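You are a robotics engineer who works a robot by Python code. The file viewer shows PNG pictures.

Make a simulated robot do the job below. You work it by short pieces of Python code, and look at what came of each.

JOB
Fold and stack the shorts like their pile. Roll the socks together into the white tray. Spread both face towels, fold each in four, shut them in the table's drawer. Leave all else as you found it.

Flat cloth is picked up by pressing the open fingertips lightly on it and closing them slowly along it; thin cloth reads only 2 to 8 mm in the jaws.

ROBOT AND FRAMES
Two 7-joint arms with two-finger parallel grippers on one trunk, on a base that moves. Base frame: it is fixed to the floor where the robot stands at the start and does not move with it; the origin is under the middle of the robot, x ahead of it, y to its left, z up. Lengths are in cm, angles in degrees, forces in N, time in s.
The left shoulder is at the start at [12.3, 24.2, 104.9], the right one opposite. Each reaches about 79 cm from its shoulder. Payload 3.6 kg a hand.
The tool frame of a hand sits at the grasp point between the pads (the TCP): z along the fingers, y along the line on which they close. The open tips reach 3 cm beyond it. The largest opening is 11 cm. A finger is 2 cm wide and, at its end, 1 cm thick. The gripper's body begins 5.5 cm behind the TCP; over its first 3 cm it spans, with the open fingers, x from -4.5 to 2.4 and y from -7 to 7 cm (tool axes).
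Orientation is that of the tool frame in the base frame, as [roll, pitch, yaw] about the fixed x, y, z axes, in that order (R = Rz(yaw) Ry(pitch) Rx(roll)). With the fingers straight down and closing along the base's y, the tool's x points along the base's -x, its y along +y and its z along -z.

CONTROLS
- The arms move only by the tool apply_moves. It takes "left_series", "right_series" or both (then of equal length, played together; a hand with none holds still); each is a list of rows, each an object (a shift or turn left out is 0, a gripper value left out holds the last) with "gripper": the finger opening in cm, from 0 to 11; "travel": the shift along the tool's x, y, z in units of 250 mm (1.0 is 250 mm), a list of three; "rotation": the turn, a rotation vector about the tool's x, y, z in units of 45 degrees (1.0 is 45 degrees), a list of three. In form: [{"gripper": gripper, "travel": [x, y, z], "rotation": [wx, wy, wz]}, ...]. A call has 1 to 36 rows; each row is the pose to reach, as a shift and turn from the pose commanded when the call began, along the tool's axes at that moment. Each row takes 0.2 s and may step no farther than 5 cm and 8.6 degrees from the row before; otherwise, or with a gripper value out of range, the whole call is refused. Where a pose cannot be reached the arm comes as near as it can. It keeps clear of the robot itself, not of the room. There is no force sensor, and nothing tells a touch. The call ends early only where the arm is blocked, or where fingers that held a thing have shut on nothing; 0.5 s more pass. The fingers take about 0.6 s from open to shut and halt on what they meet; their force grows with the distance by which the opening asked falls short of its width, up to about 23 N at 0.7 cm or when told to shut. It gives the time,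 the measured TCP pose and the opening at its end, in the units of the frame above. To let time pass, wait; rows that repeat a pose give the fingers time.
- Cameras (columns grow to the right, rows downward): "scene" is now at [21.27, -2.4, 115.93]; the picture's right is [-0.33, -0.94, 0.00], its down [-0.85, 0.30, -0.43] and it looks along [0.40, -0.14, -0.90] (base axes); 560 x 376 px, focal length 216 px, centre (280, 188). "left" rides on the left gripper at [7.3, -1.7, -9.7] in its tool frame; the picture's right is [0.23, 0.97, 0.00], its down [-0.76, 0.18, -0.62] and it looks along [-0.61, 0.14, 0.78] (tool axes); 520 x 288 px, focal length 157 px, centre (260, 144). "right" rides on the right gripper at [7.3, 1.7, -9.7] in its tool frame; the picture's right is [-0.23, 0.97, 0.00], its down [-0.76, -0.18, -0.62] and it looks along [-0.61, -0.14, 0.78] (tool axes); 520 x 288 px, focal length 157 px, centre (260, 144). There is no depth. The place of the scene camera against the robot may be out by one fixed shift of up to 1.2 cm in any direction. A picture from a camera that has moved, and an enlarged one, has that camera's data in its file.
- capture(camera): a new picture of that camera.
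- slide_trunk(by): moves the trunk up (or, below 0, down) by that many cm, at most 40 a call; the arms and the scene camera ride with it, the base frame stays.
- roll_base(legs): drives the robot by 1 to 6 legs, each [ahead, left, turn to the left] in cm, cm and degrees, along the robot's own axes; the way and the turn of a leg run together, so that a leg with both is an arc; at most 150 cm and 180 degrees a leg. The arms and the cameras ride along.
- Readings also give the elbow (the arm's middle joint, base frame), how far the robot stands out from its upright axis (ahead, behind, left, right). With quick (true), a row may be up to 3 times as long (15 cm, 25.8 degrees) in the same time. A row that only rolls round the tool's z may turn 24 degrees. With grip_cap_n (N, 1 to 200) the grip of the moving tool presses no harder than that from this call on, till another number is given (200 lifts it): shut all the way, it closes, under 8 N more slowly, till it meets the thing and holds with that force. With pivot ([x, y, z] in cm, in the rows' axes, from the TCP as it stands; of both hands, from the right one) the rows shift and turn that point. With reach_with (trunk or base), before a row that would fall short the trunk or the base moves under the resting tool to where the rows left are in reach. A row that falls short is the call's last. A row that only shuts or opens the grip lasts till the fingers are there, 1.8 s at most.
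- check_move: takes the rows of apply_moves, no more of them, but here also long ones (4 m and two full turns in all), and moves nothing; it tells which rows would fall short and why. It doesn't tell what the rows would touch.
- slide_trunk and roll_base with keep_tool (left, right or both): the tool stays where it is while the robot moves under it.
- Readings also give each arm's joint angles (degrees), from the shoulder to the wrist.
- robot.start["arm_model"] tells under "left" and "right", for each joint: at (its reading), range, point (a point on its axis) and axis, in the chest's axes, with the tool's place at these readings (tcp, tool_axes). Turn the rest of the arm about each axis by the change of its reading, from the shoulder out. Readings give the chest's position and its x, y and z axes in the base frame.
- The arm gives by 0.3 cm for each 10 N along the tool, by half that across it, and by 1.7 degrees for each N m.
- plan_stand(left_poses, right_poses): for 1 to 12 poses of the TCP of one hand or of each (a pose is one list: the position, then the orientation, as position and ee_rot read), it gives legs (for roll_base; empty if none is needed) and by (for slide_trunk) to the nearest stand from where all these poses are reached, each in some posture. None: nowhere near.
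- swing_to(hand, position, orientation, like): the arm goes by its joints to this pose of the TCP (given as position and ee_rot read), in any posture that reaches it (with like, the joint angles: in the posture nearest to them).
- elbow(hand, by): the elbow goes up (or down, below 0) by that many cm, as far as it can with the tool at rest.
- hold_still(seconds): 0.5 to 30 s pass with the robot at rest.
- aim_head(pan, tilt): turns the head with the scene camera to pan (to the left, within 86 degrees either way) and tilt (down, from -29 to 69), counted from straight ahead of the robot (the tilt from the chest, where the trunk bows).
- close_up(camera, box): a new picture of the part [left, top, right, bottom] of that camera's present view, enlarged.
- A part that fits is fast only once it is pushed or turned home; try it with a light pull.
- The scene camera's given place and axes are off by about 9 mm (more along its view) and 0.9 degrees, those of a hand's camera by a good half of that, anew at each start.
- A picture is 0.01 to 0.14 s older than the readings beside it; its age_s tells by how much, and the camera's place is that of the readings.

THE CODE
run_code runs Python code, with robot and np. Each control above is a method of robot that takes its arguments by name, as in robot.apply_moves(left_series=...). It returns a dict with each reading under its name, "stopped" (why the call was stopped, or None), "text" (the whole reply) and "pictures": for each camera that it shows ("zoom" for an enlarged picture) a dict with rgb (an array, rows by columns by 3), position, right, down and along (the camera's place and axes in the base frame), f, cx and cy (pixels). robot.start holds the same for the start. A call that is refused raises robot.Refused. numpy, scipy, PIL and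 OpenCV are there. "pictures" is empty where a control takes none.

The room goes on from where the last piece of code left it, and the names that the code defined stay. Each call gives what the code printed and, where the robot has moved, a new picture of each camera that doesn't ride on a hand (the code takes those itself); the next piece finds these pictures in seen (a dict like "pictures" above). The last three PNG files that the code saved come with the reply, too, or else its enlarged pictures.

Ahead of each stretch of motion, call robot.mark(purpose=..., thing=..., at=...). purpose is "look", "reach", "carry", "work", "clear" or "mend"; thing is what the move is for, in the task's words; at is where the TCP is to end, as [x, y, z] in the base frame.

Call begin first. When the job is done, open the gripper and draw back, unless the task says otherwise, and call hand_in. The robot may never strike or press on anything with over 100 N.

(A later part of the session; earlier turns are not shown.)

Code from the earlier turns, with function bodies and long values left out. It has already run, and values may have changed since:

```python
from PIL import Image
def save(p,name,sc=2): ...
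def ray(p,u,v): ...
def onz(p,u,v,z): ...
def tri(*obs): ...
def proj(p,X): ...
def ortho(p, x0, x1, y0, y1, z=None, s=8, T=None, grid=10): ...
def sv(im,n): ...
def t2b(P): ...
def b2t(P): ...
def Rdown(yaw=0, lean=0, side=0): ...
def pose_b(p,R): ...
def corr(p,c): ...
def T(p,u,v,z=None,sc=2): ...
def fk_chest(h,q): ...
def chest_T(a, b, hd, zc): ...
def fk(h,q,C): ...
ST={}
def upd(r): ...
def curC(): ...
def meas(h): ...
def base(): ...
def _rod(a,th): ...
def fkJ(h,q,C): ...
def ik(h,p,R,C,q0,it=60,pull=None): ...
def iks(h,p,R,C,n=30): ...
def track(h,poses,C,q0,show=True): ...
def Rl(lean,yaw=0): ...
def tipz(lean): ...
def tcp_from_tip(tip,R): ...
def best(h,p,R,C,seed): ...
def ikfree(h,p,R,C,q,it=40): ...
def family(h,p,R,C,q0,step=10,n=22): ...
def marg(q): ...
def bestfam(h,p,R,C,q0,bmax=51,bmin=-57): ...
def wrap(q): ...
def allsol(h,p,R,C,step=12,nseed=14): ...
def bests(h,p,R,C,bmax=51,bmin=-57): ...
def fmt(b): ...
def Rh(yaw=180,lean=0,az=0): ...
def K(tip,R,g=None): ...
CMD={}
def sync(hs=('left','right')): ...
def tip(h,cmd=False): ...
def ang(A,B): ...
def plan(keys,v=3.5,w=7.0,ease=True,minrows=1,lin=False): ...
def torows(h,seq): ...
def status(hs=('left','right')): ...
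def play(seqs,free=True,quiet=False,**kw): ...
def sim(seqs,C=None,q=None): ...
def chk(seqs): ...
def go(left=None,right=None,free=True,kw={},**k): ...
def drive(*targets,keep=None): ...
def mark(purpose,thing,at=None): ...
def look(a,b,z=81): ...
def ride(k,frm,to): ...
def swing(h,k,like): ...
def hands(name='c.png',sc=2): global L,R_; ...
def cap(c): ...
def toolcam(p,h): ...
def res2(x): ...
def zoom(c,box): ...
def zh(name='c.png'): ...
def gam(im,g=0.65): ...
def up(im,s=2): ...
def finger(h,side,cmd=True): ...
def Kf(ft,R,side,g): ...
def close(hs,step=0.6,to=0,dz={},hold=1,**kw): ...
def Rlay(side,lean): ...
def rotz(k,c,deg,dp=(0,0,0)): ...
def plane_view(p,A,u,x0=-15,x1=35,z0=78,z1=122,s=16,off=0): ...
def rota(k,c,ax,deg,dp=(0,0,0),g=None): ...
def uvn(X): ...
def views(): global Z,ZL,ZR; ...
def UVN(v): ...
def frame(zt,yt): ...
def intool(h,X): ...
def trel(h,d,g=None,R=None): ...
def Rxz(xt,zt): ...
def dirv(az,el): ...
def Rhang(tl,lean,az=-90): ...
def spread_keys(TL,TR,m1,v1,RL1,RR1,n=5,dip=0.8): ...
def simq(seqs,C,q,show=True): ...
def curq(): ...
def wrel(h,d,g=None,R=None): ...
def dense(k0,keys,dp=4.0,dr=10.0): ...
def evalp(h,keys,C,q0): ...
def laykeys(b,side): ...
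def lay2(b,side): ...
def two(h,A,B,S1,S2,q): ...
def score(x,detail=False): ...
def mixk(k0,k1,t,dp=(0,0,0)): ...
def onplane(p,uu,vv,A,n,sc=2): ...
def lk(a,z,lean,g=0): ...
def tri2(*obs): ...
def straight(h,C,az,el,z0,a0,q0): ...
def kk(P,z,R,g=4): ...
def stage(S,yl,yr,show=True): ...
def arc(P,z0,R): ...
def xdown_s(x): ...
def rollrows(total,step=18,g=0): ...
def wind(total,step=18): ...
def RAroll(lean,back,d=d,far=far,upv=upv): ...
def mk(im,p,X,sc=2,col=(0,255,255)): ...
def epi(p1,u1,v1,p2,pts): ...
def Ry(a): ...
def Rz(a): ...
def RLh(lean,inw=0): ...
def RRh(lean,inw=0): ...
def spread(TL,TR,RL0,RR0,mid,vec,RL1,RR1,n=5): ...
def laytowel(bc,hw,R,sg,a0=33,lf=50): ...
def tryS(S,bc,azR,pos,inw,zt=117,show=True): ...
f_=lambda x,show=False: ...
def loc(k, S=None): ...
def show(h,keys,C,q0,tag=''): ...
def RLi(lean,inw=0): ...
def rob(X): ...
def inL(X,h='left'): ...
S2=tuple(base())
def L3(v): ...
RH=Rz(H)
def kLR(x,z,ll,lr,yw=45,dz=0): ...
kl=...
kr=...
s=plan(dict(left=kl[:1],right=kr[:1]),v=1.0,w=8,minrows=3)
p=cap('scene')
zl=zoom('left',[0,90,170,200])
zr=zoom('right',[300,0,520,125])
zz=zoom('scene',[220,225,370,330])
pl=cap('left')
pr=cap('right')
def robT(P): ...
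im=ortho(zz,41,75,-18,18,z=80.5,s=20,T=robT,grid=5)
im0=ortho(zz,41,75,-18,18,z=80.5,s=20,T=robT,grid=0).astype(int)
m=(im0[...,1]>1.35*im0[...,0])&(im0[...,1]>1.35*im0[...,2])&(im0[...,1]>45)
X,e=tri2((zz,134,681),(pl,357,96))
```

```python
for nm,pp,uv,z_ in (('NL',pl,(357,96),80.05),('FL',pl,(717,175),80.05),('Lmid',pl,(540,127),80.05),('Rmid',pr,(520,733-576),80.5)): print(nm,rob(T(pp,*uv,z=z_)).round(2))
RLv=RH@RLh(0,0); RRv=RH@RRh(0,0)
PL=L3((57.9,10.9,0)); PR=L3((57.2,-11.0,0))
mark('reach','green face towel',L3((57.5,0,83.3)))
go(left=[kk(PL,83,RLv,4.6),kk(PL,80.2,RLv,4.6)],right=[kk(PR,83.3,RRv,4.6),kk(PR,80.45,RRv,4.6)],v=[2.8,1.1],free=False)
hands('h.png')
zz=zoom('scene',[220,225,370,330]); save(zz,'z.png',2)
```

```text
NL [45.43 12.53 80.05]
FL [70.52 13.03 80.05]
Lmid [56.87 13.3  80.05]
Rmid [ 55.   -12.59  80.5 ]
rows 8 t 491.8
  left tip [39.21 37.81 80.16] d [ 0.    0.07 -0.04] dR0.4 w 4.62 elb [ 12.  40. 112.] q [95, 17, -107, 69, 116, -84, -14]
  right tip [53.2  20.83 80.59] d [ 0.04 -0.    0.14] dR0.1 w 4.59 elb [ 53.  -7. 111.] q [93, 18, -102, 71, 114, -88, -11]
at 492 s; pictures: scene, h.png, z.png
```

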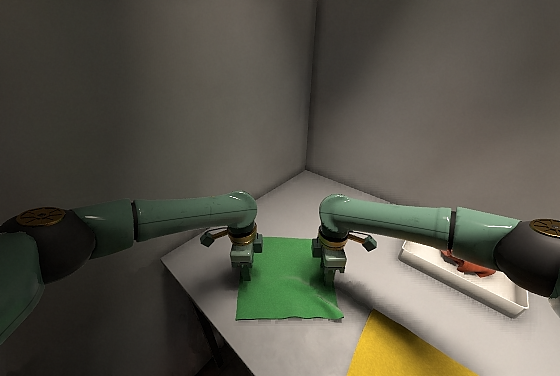

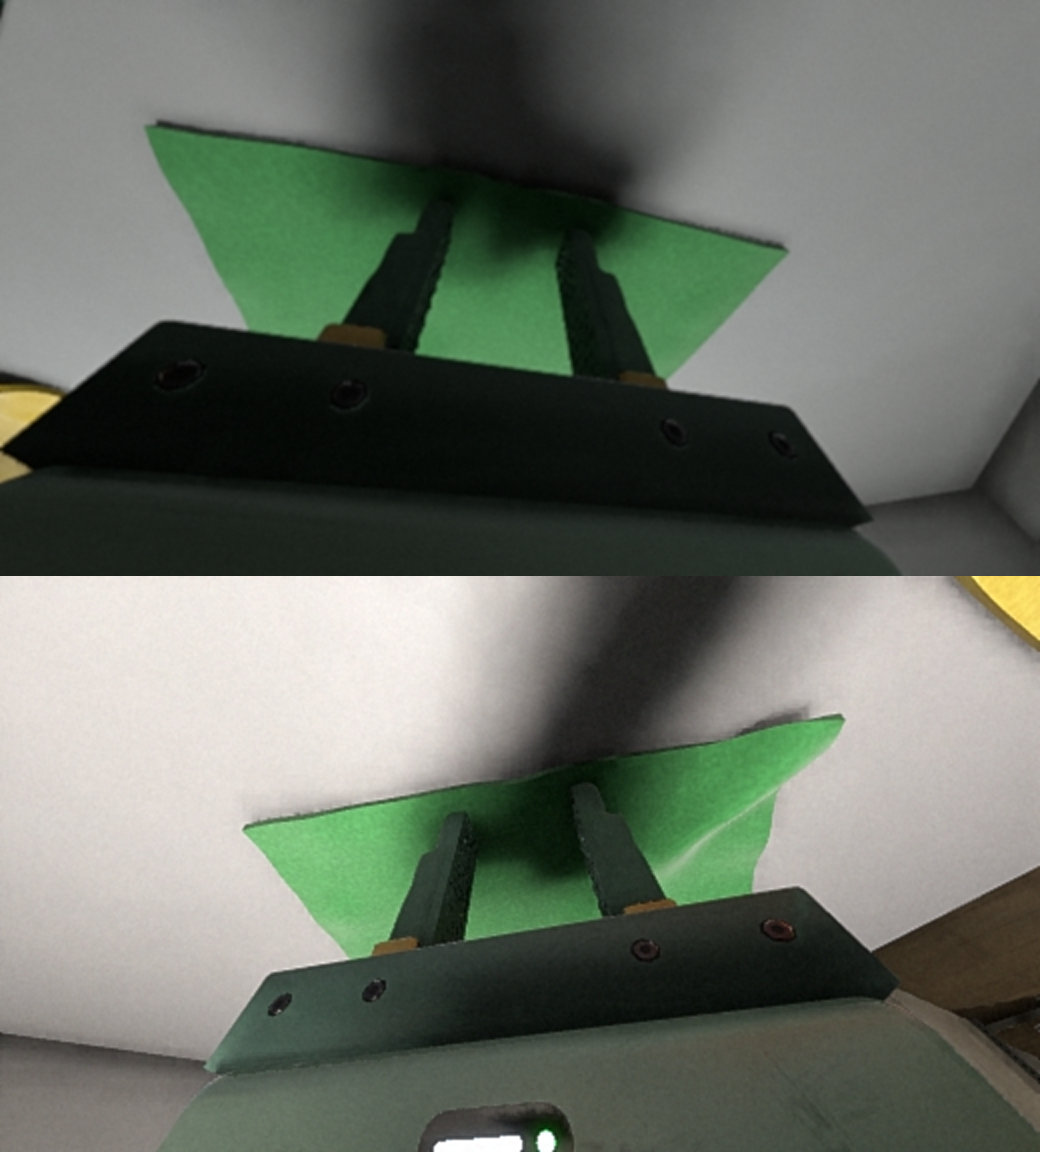

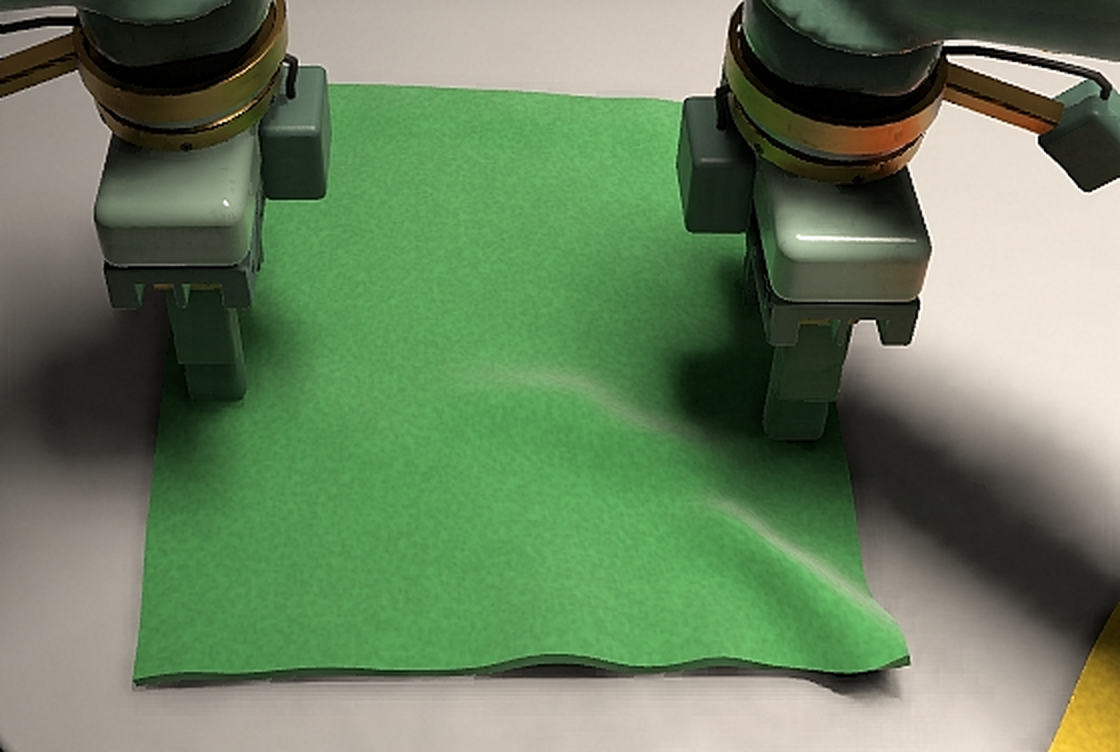

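```python
pl=cap('left'); pr=cap('right')
for z_ in (80.0,79.6):
    print(z_,rob(T(pl,147,126,z=z_)).round(2),rob(T(pl,788,250,z=z_)).round(2))
print(rob(T(pr,244,828-576,z=80.6)).round(2),rob(T(pr,844,718-576,z=81.4)).round(2))
print(rob(tip('left')),rob(tip('right')))
go(left=[kk(PL,79.75,RLv,4.6)],v=1.0,free=False)
```

```text
80.0 [45.37 12.51 80.  ] [70.44 13.01 80.  ]
79.6 [44.98 12.34 79.6 ] [70.89 12.85 79.6 ]
[ 69.6  -13.58  80.6 ] [ 45.29 -12.72  81.4 ]
[57.97 10.96 80.16] [ 57.23 -11.03  80.59]
rows 2 t 492.6
  left tip [39.18 37.82 79.9 ] d [-0.02  0.08  0.15] dR0.2 w 4.62 elb [ 12.  40. 111.] q [95, 17, -107, 69, 116, -84, -14]
at 493 s; pictures: scene
```

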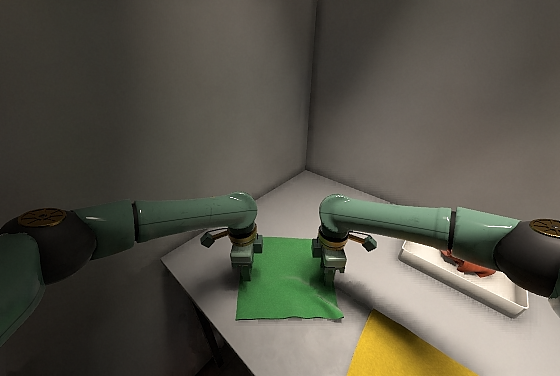

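```python
close(['left','right'],step=0.6)
hands('h.png')
zz=zoom('scene',[220,225,370,330]); save(zz,'z.png',2)
```

```text
rows 9 t 500.5
  left tip [39.22 37.84 79.91] d [0.01 0.09 0.16] dR0.6 w 0.61 elb [ 12.  40. 112.] q [96, 17, -109, 69, 117, -83, -14]
  right tip [53.24 20.84 80.6 ] d [0.07 0.01 0.15] dR0.2 w 0.44 elb [ 53.  -7. 111.] q [93, 18, -102, 71, 114, -88, -11]
at 501 s; pictures: scene, h.png, z.png
```

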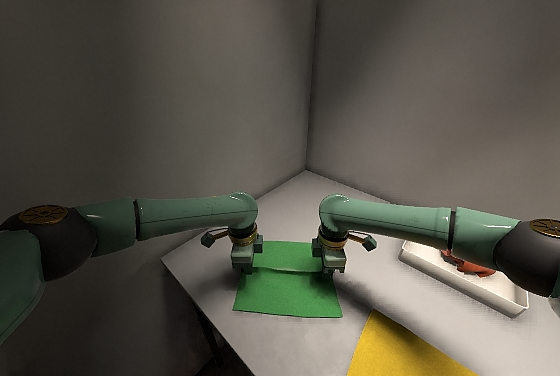

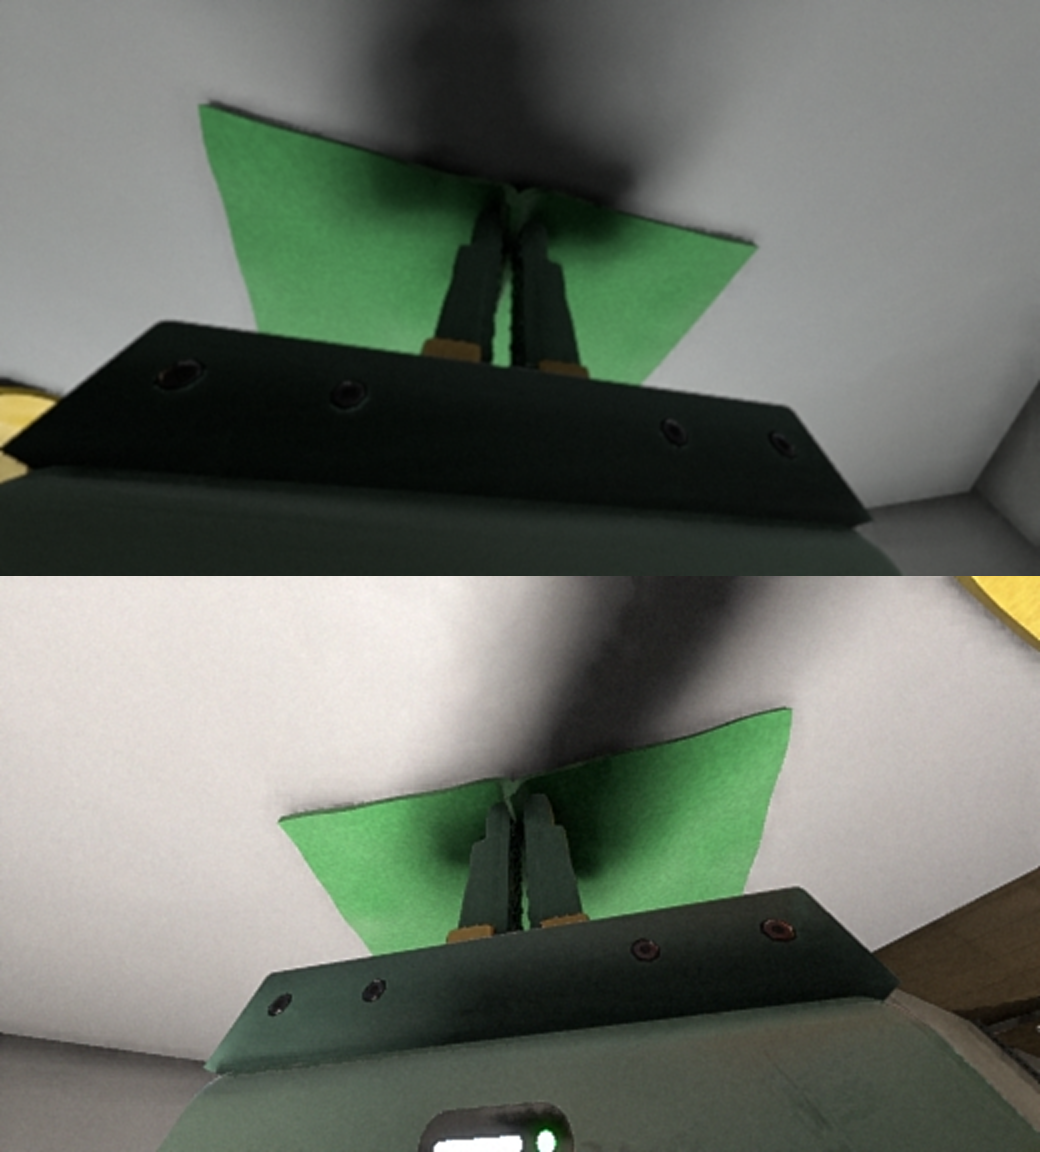

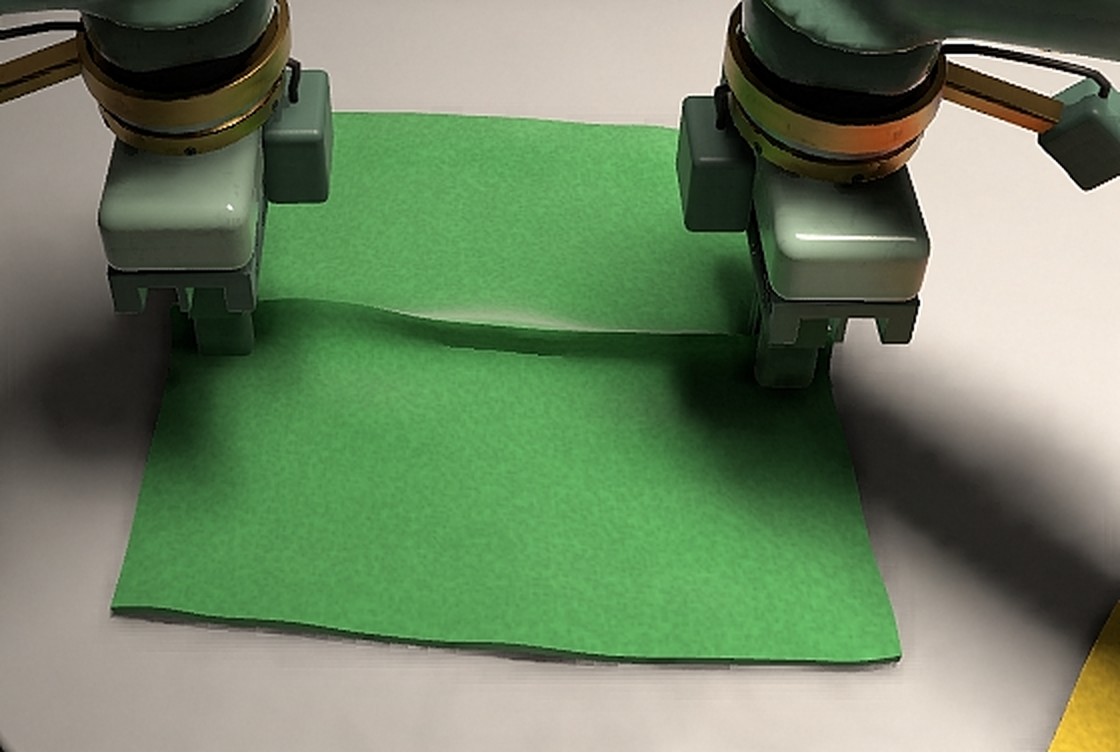

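```python
pl=cap('left'); pr=cap('right')
print('left',rob(T(pl,200,105,z=80.0)).round(2),rob(T(pl,757,245,z=80.0)).round(2),rob(tip('left')))
print('right',rob(T(pr,791,709-576,z=80.7)).round(2),rob(T(pr,279,819-576,z=80.7)).round(2),rob(tip('right')))
def kM(x,z,lean,hw=11.0,yc=0.0,dx=0.0): return K(L3((x+dx,yc+hw,z-0.6)),RH@RLh(lean,0),0),K(L3((x-dx,yc-hw,z)),RH@RRh(lean,0),0)
upk=[kM(58,87,3,dx=0.3),kM(62,95,18)]
s1=plan(dict(left=[k[0] for k in upk],right=[k[1] for k in upk]),v=2.2,w=6); sim(s1); chk(s1)
```

```text
left [47.54 13.58 80.  ] [68.73 13.05 80.  ] [57.99 10.98 79.91]
right [ 46.71 -13.19  80.7 ] [ 67.72 -13.65  80.7 ] [ 57.26 -11.04  80.6 ]
   left 0 [39. 38. 84.] [  97.   17. -109.   70.  117.  -83.  -14.] err0.0 elb [ 12.  40. 112.]
   left 1 [39. 38. 85.] [  99.   18. -109.   72.  118.  -84.  -12.] err0.0 elb [ 12.  40. 113.]
   left 2 [39. 38. 87.] [ 101.   19. -108.   74.  119.  -85.  -11.] err0.0 elb [ 11.  41. 115.]
   left 4 [40. 38. 91.] [ 106.   21. -108.   79.  117.  -85.   -7.] err0.0 elb [ 10.  41. 117.]
   left 5 [40. 39. 93.] [ 108.   22. -108.   82.  115.  -84.   -5.] err0.0 elb [ 10.  41. 118.]
   left 6 [41. 39. 95.] [ 110.   23. -108.   83.  113.  -84.   -4.] err0.0 elb [  9.  42. 119.]
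   left 8 [42. 40. 97.] [ 112.   23. -107.   84.  110.  -83.   -4.] err0.0 elb [  9.  41. 120.]
   left max elbow b 42 min 40, minz 112 maxerr 0.0 minmarg 38
   right 0 [53. 21. 84.] [  94.   19. -102.   72.  114.  -89.  -10.] err0.0 elb [ 53.  -7. 111.]
   right 1 [53. 21. 86.] [  96.   19. -102.   74.  115.  -90.   -9.] err0.0 elb [ 53.  -7. 112.]
   right 2 [53. 21. 88.] [  98.   20. -102.   76.  116.  -91.   -7.] err0.0 elb [ 53.  -8. 113.]
   right 4 [54. 21. 92.] [ 102.   22. -101.   80.  115.  -91.   -4.] err0.0 elb [ 54.  -9. 116.]
   right 5 [54. 22. 94.] [ 104.   23. -101.   82.  113.  -91.   -3.] err0.0 elb [ 54.  -9. 117.]
   right 6 [55. 22. 96.] [ 106.   23. -100.   83.  111.  -90.   -2.] err0.0 elb [ 54.  -9. 117.]
   right 8 [56. 23. 98.] [108.  23. -99.  83. 108. -90.  -2.] err0.0 elb [ 54.  -9. 118.]
   right max elbow b -7 min -9, minz 111 maxerr 0.0 minmarg 42
every row is in reach
at 501 s; pictures: scene
```

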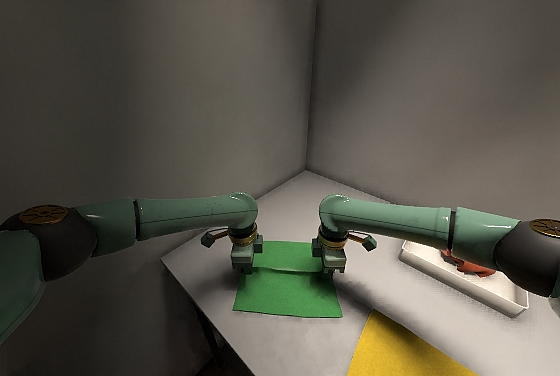

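```python
upk=[kM(58.3,87,4,dx=0.3),kM(63.5,94.5,24)]
mark('work','green face towel',L3((62,0,97)))
go(left=[k[0] for k in upk],right=[k[1] for k in upk],v=2.2,w=6)
hands('h.png')
zz=zoom('scene',[220,200,370,305]); save(zz,'z.png',2)
```

```text
rows 9 t 502.9
  left tip [43.28 41.54 93.87] d [-0.05  0.02 -0.03] dR0.3 w 0.58 elb [  9.  42. 120.] q [111, 24, -108, 86, 100, -79, 0]
  right tip [57.95 25.02 94.52] d [0.05 0.03 0.02] dR0.2 w 0.44 elb [ 54. -10. 118.] q [107, 24, -100, 85, 99, -85, 0]
at 504 s; pictures: scene, h.png, z.png
```

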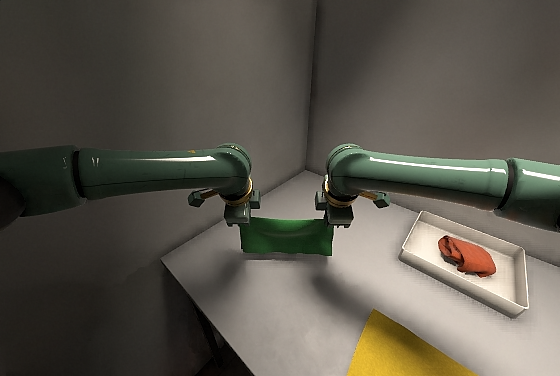

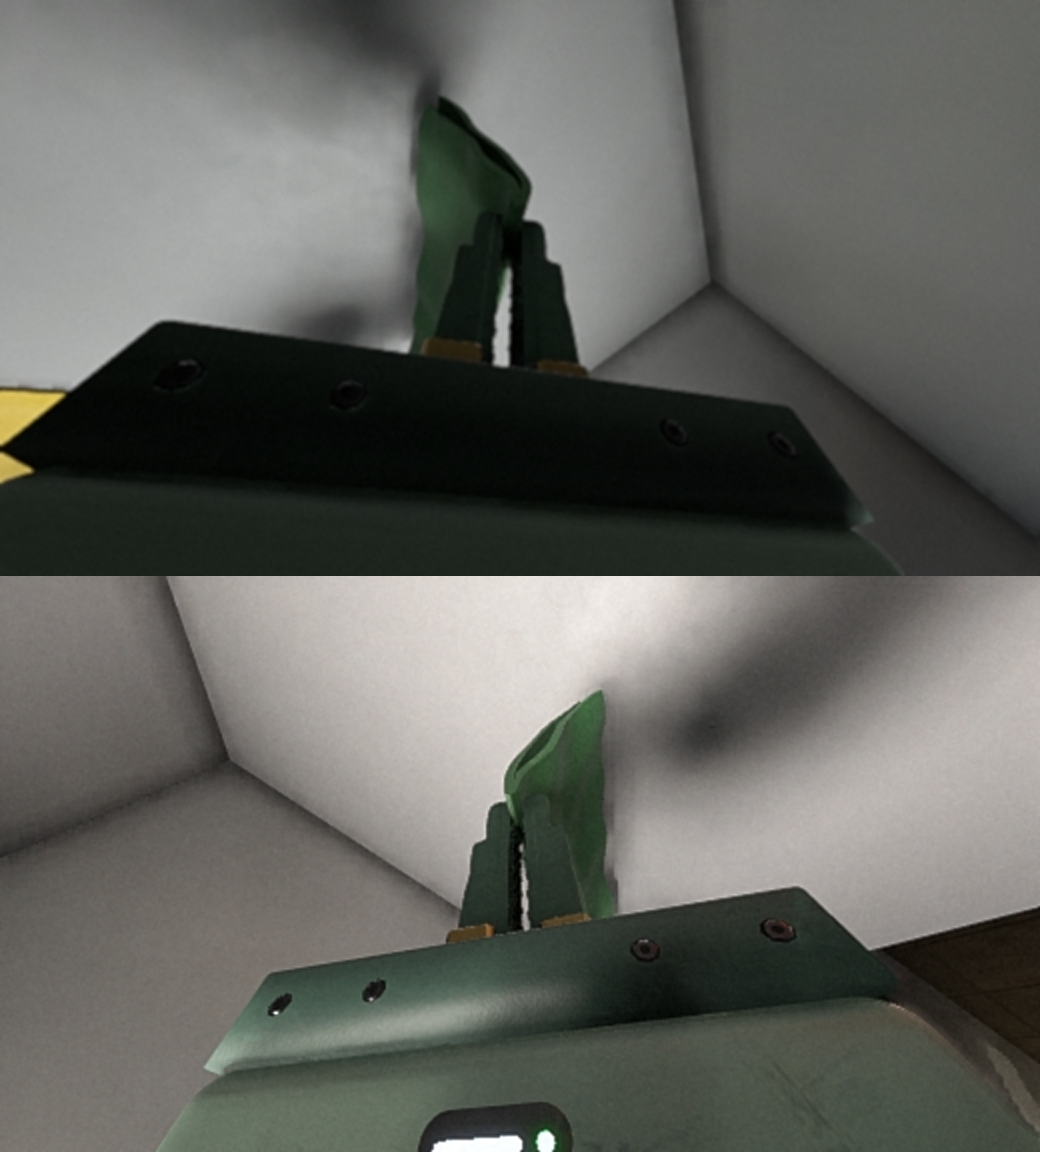

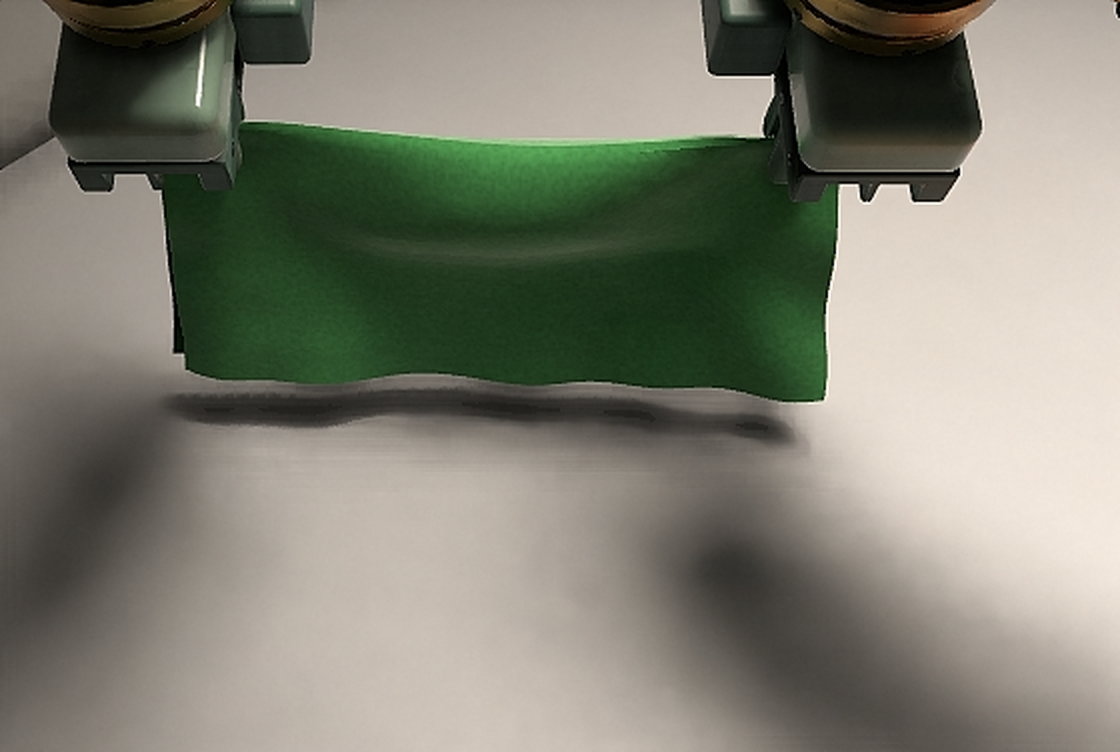

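```python
path=[(64.3,93.6),(64.4,92.6),(61.8,91.6),(58.6,90.5),(56.0,88.6),(54.0,86.2),(52.4,84.0),(51.3,82.9),(50.7,82.6)]
n=len(path); s=dict(left=[],right=[])
for i,(x,z_) in enumerate(path):
    a_,b_=kM(x,z_,24+28*(i+1)/n,hw=11.1)
    s['left'].append(a_); s['right'].append(b_)
sim(s); chk(s)
mark('work','green face towel',L3((48.5,0,84.3)))
play(s)
hands('h.png')
zz=zoom('scene',[220,225,370,330]); save(zz,'z.png',2)
```

```text
left 0 [43. 41. 96.] [ 110.   24. -108.   87.   95.  -76.    1.] err0.0 elb [  9.  42. 119.]
   left 1 [43. 41. 95.] [ 109.   24. -109.   89.   89.  -74.    4.] err0.0 elb [  9.  42. 118.]
   left 2 [41. 39. 94.] [ 109.   27. -112.   98.   81.  -74.   14.] err0.0 elb [  7.  43. 118.]
   left 4 [36. 35. 90.] [ 107.   29. -117.  115.   65.  -82.   36.] err0.0 elb [  6.  43. 117.]
   left 5 [35. 34. 88.] [ 103.   29. -119.  118.   58.  -86.   45.] err0.0 elb [  6.  43. 115.]
   left 6 [33. 33. 85.] [  98.   28. -122.  120.   51.  -91.   52.] err0.0 elb [  7.  43. 113.]
   left 8 [32. 32. 84.] [  93.   27. -124.  122.   43. -101.   61.] err0.0 elb [  7.  43. 110.]
   left max elbow b 43 min 42, minz 110 maxerr 0.0 minmarg 22
   right 0 [58. 25. 96.] [ 105.   24. -101.   86.   94.  -82.    1.] err0.0 elb [ 54. -10. 117.]
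   right 1 [57. 25. 95.] [ 104.   25. -102.   88.   88.  -80.    3.] err0.0 elb [ 54. -10. 116.]
   right 2 [55. 23. 94.] [ 104.   28. -104.   98.   81.  -81.   13.] err0.0 elb [ 55. -12. 116.]
   right 4 [51. 19. 91.] [ 101.   31. -109.  114.   66.  -87.   32.] err0.0 elb [ 55. -13. 114.]
   right 5 [49. 17. 88.] [  97.   31. -112.  118.   58.  -91.   40.] err0.0 elb [ 55. -13. 113.]
   right 6 [48. 16. 86.] [  93.   31. -114.  120.   51.  -94.   46.] err0.0 elb [ 55. -13. 110.]
   right 8 [47. 15. 84.] [  88.   30. -117.  122.   42. -102.   55.] err0.0 elb [ 54. -13. 108.]
   right max elbow b -10 min -13, minz 108 maxerr 0.0 minmarg 22
every row is in reach
rows 9 t 507.2
  left tip [33.74 33.1  82.  ] d [0.06 0.01 0.  ] dR0.4 w 0.54 elb [  6.  43. 109.] q [92, 28, -123, 122, 42, -101, 60]
  right tip [48.35 16.43 82.52] d [ 0.02 -0.03 -0.07] dR0.4 w 0.44 elb [ 55. -14. 107.] q [87, 31, -116, 123, 42, -102, 53]
at 507 s; pictures: scene, h.png, z.png
```

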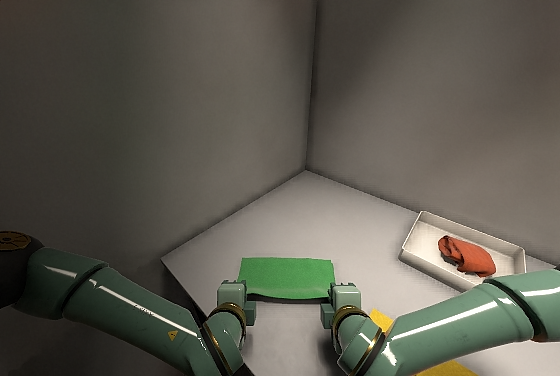

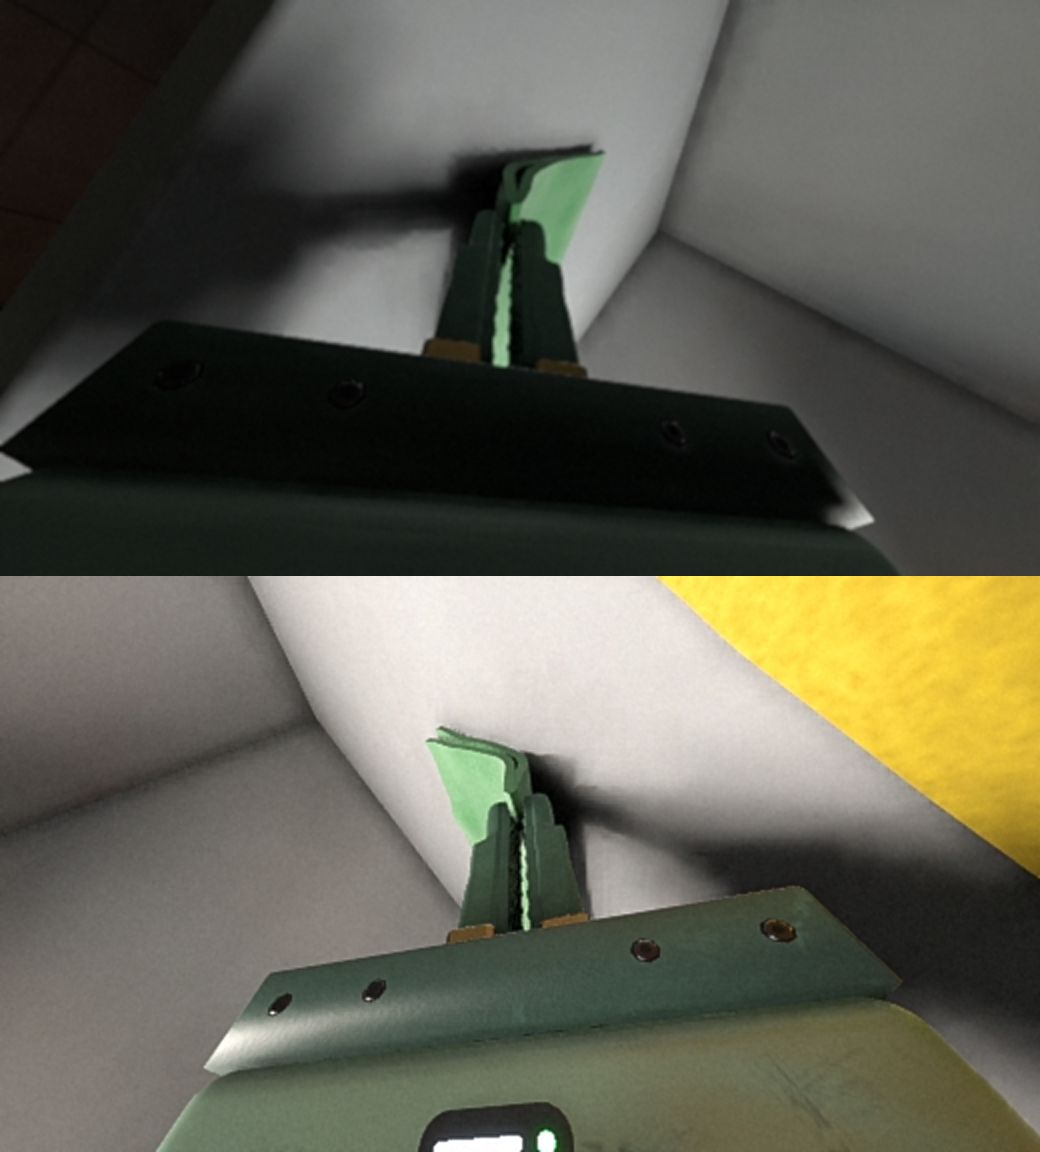

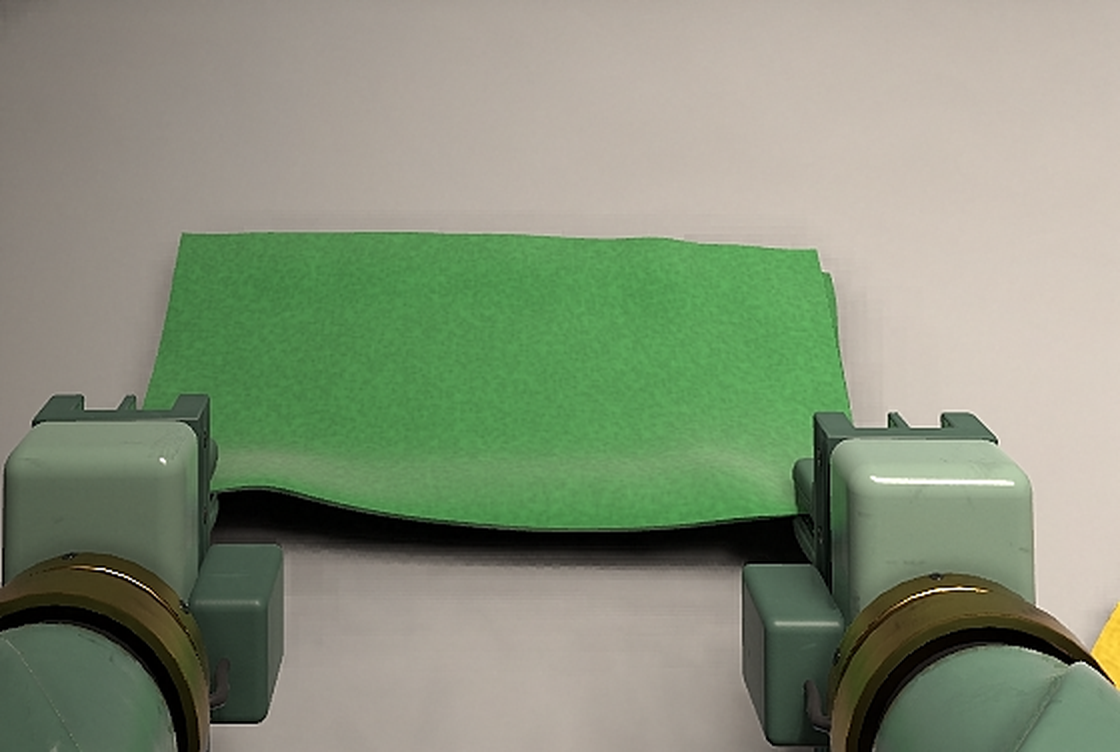

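```python
qL=ST['left_joint angles']; qR=ST['right_joint angles']
S3=(-22,-8,0); C3=chest_T(*S3,115.5)
for yaw in (0,180):
    print('yaw',yaw)
    Rq=RH@Rh(yaw,0,0)
    q=show('left',[K(L3((46.5,11,84)),RH@RLh(48)),K(L3((49,8,91)),RH@Ry(18)@Rh(300 if yaw==0 else 240)),K(L3((54,0,88)),Rq),K(L3((54,0,80.3)),Rq),K(L3((55,2,95)),Rq)],curC(),qL)
    show('left',[K((37,19,95),RLh(22)),K((32,19,90),RLh(35)),K((25,19,82.4),RLh(52)),K((21,19,83),RLh(52))],C3,q)
```

```text
yaw 0
    left 0 err0.0 marg13 elb [  6.  43. 110.] b[43,43] [  93.   29. -121.  131.   52. -110.   63.]
    left 1 err0.0 marg14 elb [  7.  43. 117.] b[43,43] [ 104.   28. -100.  114.  100.  -96.   58.]
    left 2 err0.0 marg29 elb [ 17.  36. 115.] b[36,42] [ 102.    6. -103.   73.  124.  -94.   94.]
    left 3 err0.0 marg27 elb [ 17.  35. 111.] b[35,36] [  93.    4. -105.   68.  115.  -87.   90.]
    left 4 err0.0 marg29 elb [ 15.  37. 119.] b[36,37] [ 109.    9. -100.   73.  132. -101.   94.]
    left 0 err0.0 marg35 elb [  8.  39. 114.] b[20,39] [ 95.  52. -82. 101.  99. -95. -11.]
    left 1 err0.0 marg21 elb [  3.  43. 111.] b[41,43] [ 83.  62. -85. 123.  70. -83.   1.]
    left 2 err0.0 marg10 elb [ -3.  44. 106.] b[43,44] [ 60.  68. -92. 134.  18. -78.  25.]
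    left 3 err0.0 marg3 elb [ -5.  45. 106.] b[45,45] [ 57.  72. -94. 141.  14. -83.  28.]
yaw 180
    left 0 err0.0 marg13 elb [  6.  43. 110.] b[43,43] [  93.   29. -121.  131.   52. -110.   63.]
    left 1 err0.0 marg13 elb [  8.  42. 121.] b[42,43] [ 115.   25. -112.  114.  101.  -83.   -4.]
    left 2 err0.0 marg30 elb [ 16.  36. 115.] b[36,42] [ 101.    7. -101.   73.  123.  -95.  -85.]
    left 3 err0.0 marg28 elb [ 17.  35. 110.] b[35,36] [  92.    5. -103.   68.  114.  -89.  -90.]
    left 4 err0.0 marg29 elb [ 15.  37. 119.] b[36,37] [ 108.   10.  -99.   73.  132. -103.  -85.]
    left 0 err0.0 marg35 elb [  8.  38. 120.] b[21,38] [ 116.   50. -111.  101.  102.  -78.  -14.]
    left 1 err0.0 marg21 elb [  4.  42. 117.] b[40,42] [ 110.   60. -116.  123.   68.  -71.    7.]
    left 2 err0.0 marg10 elb [  1.  43. 110.] b[43,43] [  86.   65. -121.  134.   17.  -79.   37.]
    left 3 err0.0 marg3 elb [ -1.  44. 110.] b[44,44] [  83.   69. -123.  141.   14.  -85.   40.]
at 507 s; pictures: none, as the robot has not moved
```

```python
Rq=RH@Rh(0,0,0)
mark('clear','green face towel',L3((46,0,88)))
s={h:[(CMD[h][0],CMD[h][1],g) for g in (1.4,2.3)] for h in ('left','right')}
kl=[K(L3((47.3,11.6,82.6)),RH@RLh(51),2.4),K(L3((47.5,10.5,87.5)),RH@Ry(34)@Rh(280),3.0),K(L3((51,4,90)),RH@Ry(12)@Rh(325),4.5),K(L3((54,0,87)),Rq,5.0)]
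kr=[K(L3((47.3,-11.6,83.2)),RH@RRh(51),2.4),K(L3((47.5,-13.5,88)),RH@RRh(36),3.0),K(L3((49.5,-17.5,92)),RH@RRh(18),4.0),K(L3((52,-20,94)),RH@RRh(5),4.6)]
if play(s,free=False,quiet=True):
    s=plan(dict(left=kl,right=kr),v=[1.6,3,3.5,3],w=8); sim(s)
    play(s)
hands('h.png')
zz=zoom('scene',[220,225,370,330]); save(zz,'z.png',2)
```

```text
left 0 [31. 31. 84.] [  92.   28. -123.  124.   43. -103.   61.] err0.0 elb [  6.  43. 109.]
   left 2 [29. 30. 84.] [  91.   29. -123.  129.   45. -109.   64.] err0.0 elb [  6.  43. 109.]
   left 5 [31. 29. 90.] [ 101.   31. -110.  128.   75.  -98.   57.] err0.0 elb [  5.  44. 115.]
   left 8 [34. 29. 92.] [ 104.   25. -104.  116.   93.  -97.   67.] err0.0 elb [  8.  42. 116.]
   left 11 [38. 28. 93.] [ 104.   20. -101.  101.  107.  -94.   75.] err0.0 elb [ 11.  41. 116.]
   left 14 [41. 27. 92.] [ 103.   12. -102.   85.  116.  -94.   87.] err0.0 elb [ 14.  38. 116.]
   left 17 [43. 27. 90.] [ 101.    6. -103.   72.  122.  -93.   94.] err0.0 elb [ 17.  36. 115.]
   left max elbow b 44 min 36, minz 109 maxerr 0.0 minmarg 14
   right 0 [46. 14. 84.] [  86.   31. -116.  124.   42. -104.   54.] err0.0 elb [ 54. -14. 107.]
   right 2 [44. 12. 85.] [  85.   32. -115.  129.   45. -110.   57.] err0.0 elb [ 54. -15. 106.]
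   right 5 [46. 11. 91.] [  98.   39. -107.  132.   71.  -98.   41.] err0.0 elb [ 56. -18. 113.]
   right 8 [49. 11. 93.] [ 103.   43. -104.  128.   85.  -93.   28.] err0.0 elb [ 56. -20. 116.]
   right 11 [51. 10. 95.] [ 106.   45. -102.  121.   98.  -92.   16.] err0.0 elb [ 56. -21. 117.]
   right 14 [53. 10. 96.] [ 109.   44. -101.  111.  112.  -94.    6.] err0.0 elb [ 56. -20. 118.]
   right 17 [55. 10. 97.] [ 109.   42. -101.  103.  121.  -98.   -0.] err0.0 elb [ 56. -19. 119.]
   right max elbow b -14 min -21, minz 106 maxerr 0.0 minmarg 12
rows 18 t 512.3
  left tip [43.52 27.03 86.96] d [ 0.04  0.06 -0.04] dR0.4 w 4.96 elb [ 17.  36. 115.] q [101, 6, -102, 72, 122, -94, 94]
  right tip [55.17 10.68 94.08] d [-0.04  0.03  0.08] dR0.2 w 4.52 elb [ 56. -19. 118.] q [109, 42, -100, 103, 121, -99, 0]
at 512 s; pictures: scene, h.png, z.png
```

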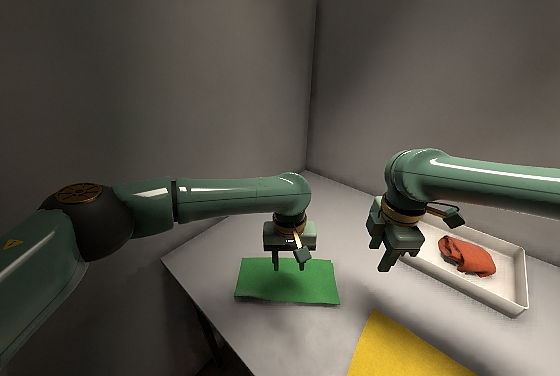

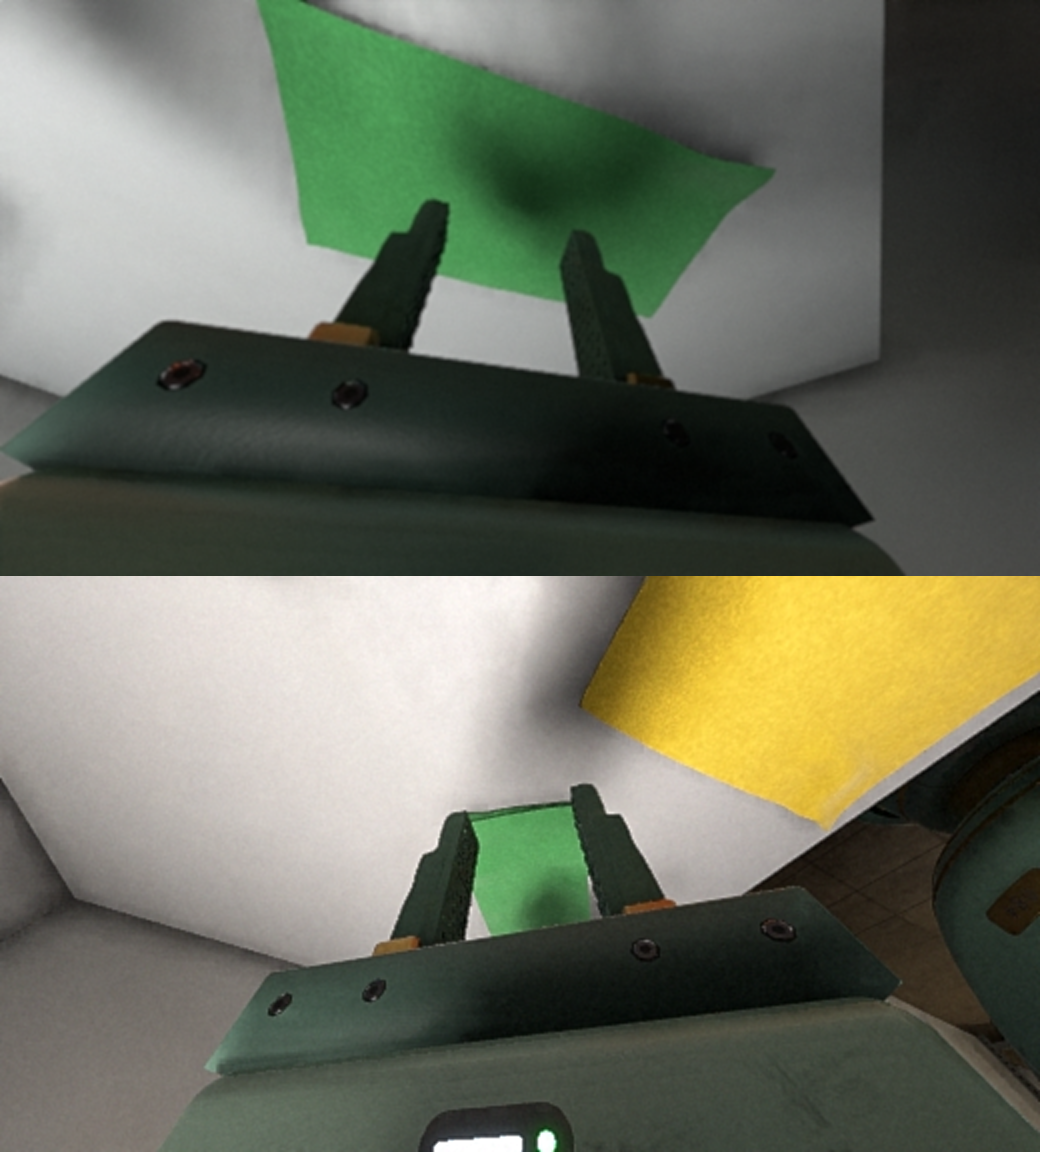

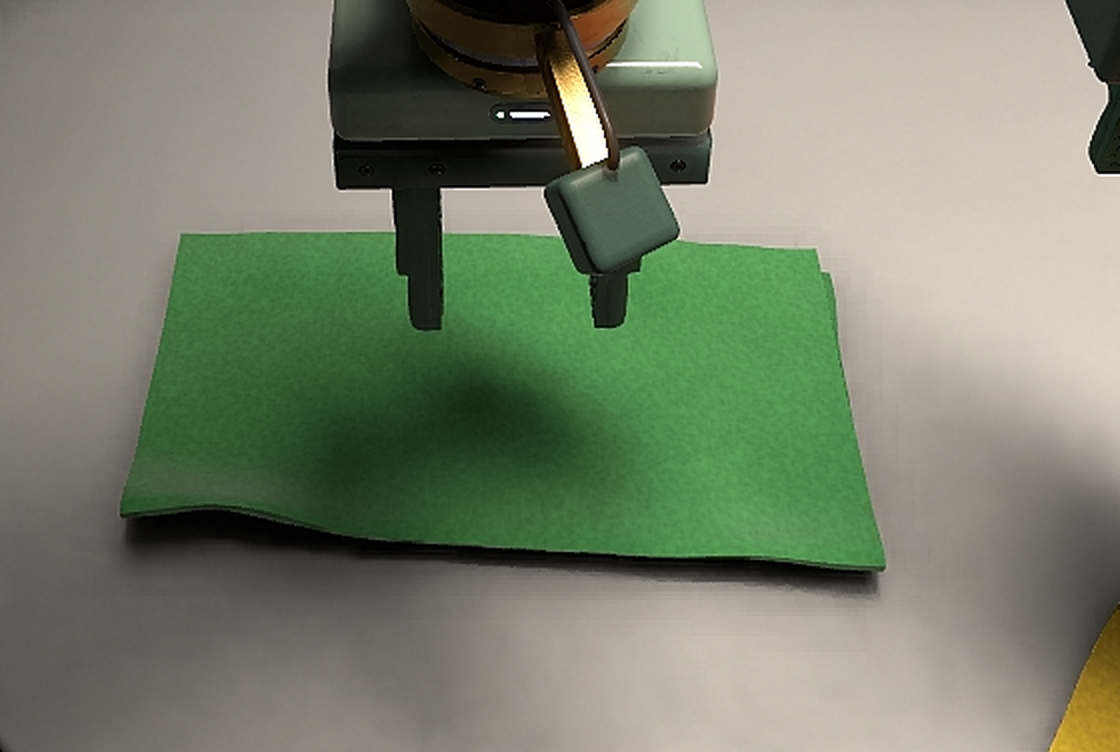

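```python
pl=cap('left')
Q=[rob(T(pl,307,243,z=80.3)),rob(T(pl,651,317,z=80.3)),rob(T(pl,775,171,z=81.5)),rob(T(pl,258,-2,z=80.7))]
for q in Q: print(q.round(2))
for uv,z_ in (((817,250),80.8),((181,234),80.8),((121,514),82),((885,568),81.2)): print(rob(T(zz,*uv,z=z_)).round(2))
c=np.mean(Q,0); d=(Q[1]-Q[0])+(Q[2]-Q[3]); an=np.degrees(np.arctan2(-d[0],d[1])); print(c,an)
```

```text
[ 61.38 -12.15  80.3 ]
[62.61 13.78 80.3 ]
[50.   14.04 81.5 ]
[ 48.9  -11.71  80.7 ]
[ 61.39 -13.65  80.8 ]
[61.99 12.09 80.8 ]
[49.49 12.02 82.  ]
[ 48.32 -13.39  81.2 ]
[55.72  0.99 80.7 ] -2.573877436998254
at 512 s; pictures: none, as the robot has not moved
```

```python
Rq=RH@Rh(-2.3,0,0); Pc=L3((55.3,0.9,0))
mark('reach','green face towel',(Pc[0],Pc[1],83))
go(left=[kk(Pc,82.2,Rq,5),kk(Pc,79.9,Rq,5)],v=[2.4,1.0],free=False)
d=tip('left')[2]-79.9; print(d)
pl=cap('left'); save(pl,'l.png',2)
zz=zoom('scene',[220,225,370,330]); save(zz,'z.png',2)
```

```text
rows 6 t 513.7
  left tip [43.87 28.47 80.2 ] d [ 0.   -0.02  0.3 ] dR0.2 w 4.96 elb [ 17.  35. 110.] q [92, 5, -103, 65, 114, -88, 85]
0.30001827702662354
at 514 s; pictures: scene, l.png, z.png
```

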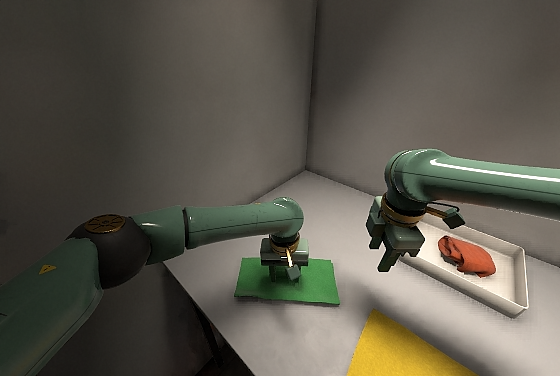

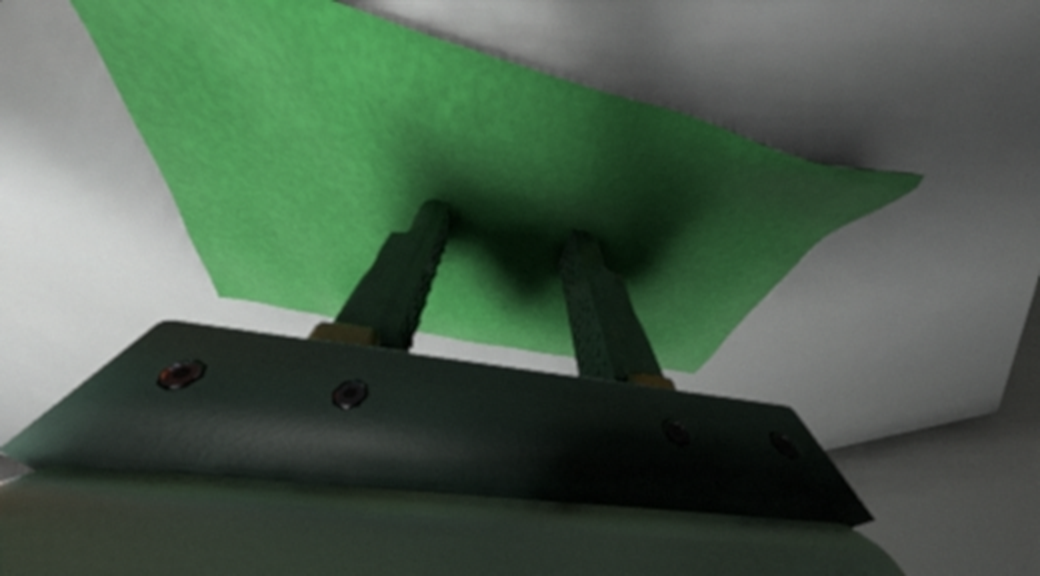

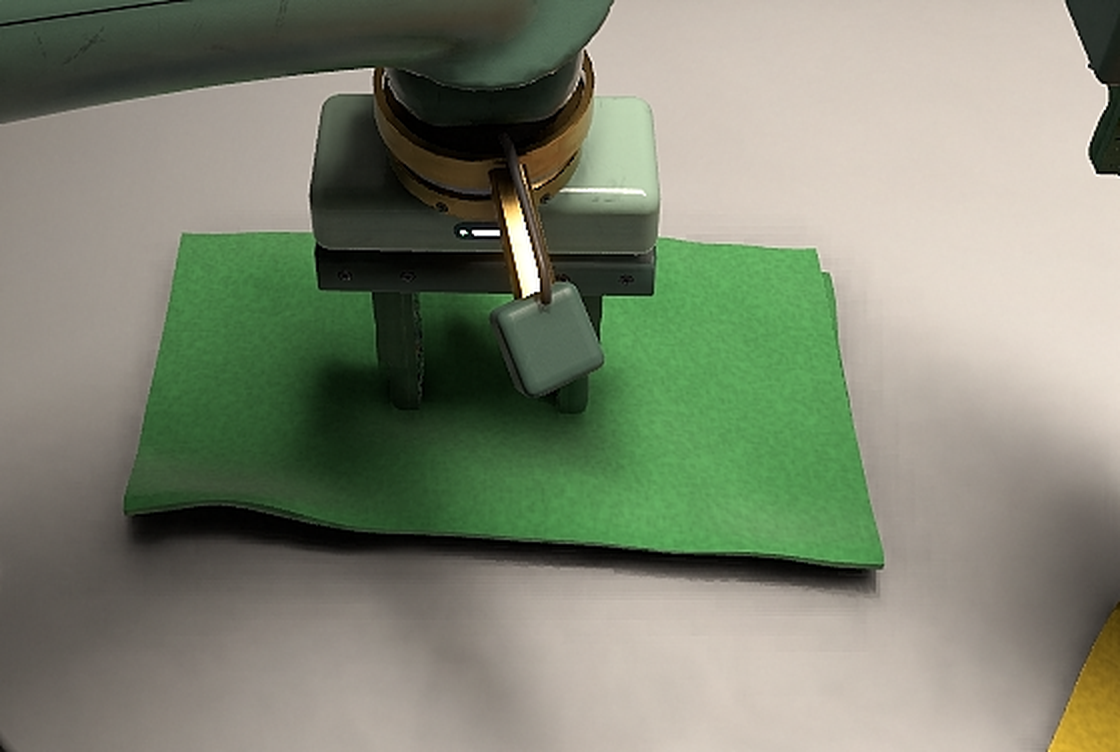

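```python
close(['left'],step=0.6)
pl=cap('left'); save(pl,'l.png',2)
zz=zoom('scene',[220,225,370,330]); save(zz,'z.png',2)
```

```text
rows 10 t 521.5
  left tip [43.92 28.46 80.21] d [ 0.04 -0.03  0.31] dR0.3 w 0.71 elb [ 17.  35. 110.] q [92, 5, -103, 65, 114, -88, 85]
at 522 s; pictures: scene, l.png, z.png
```

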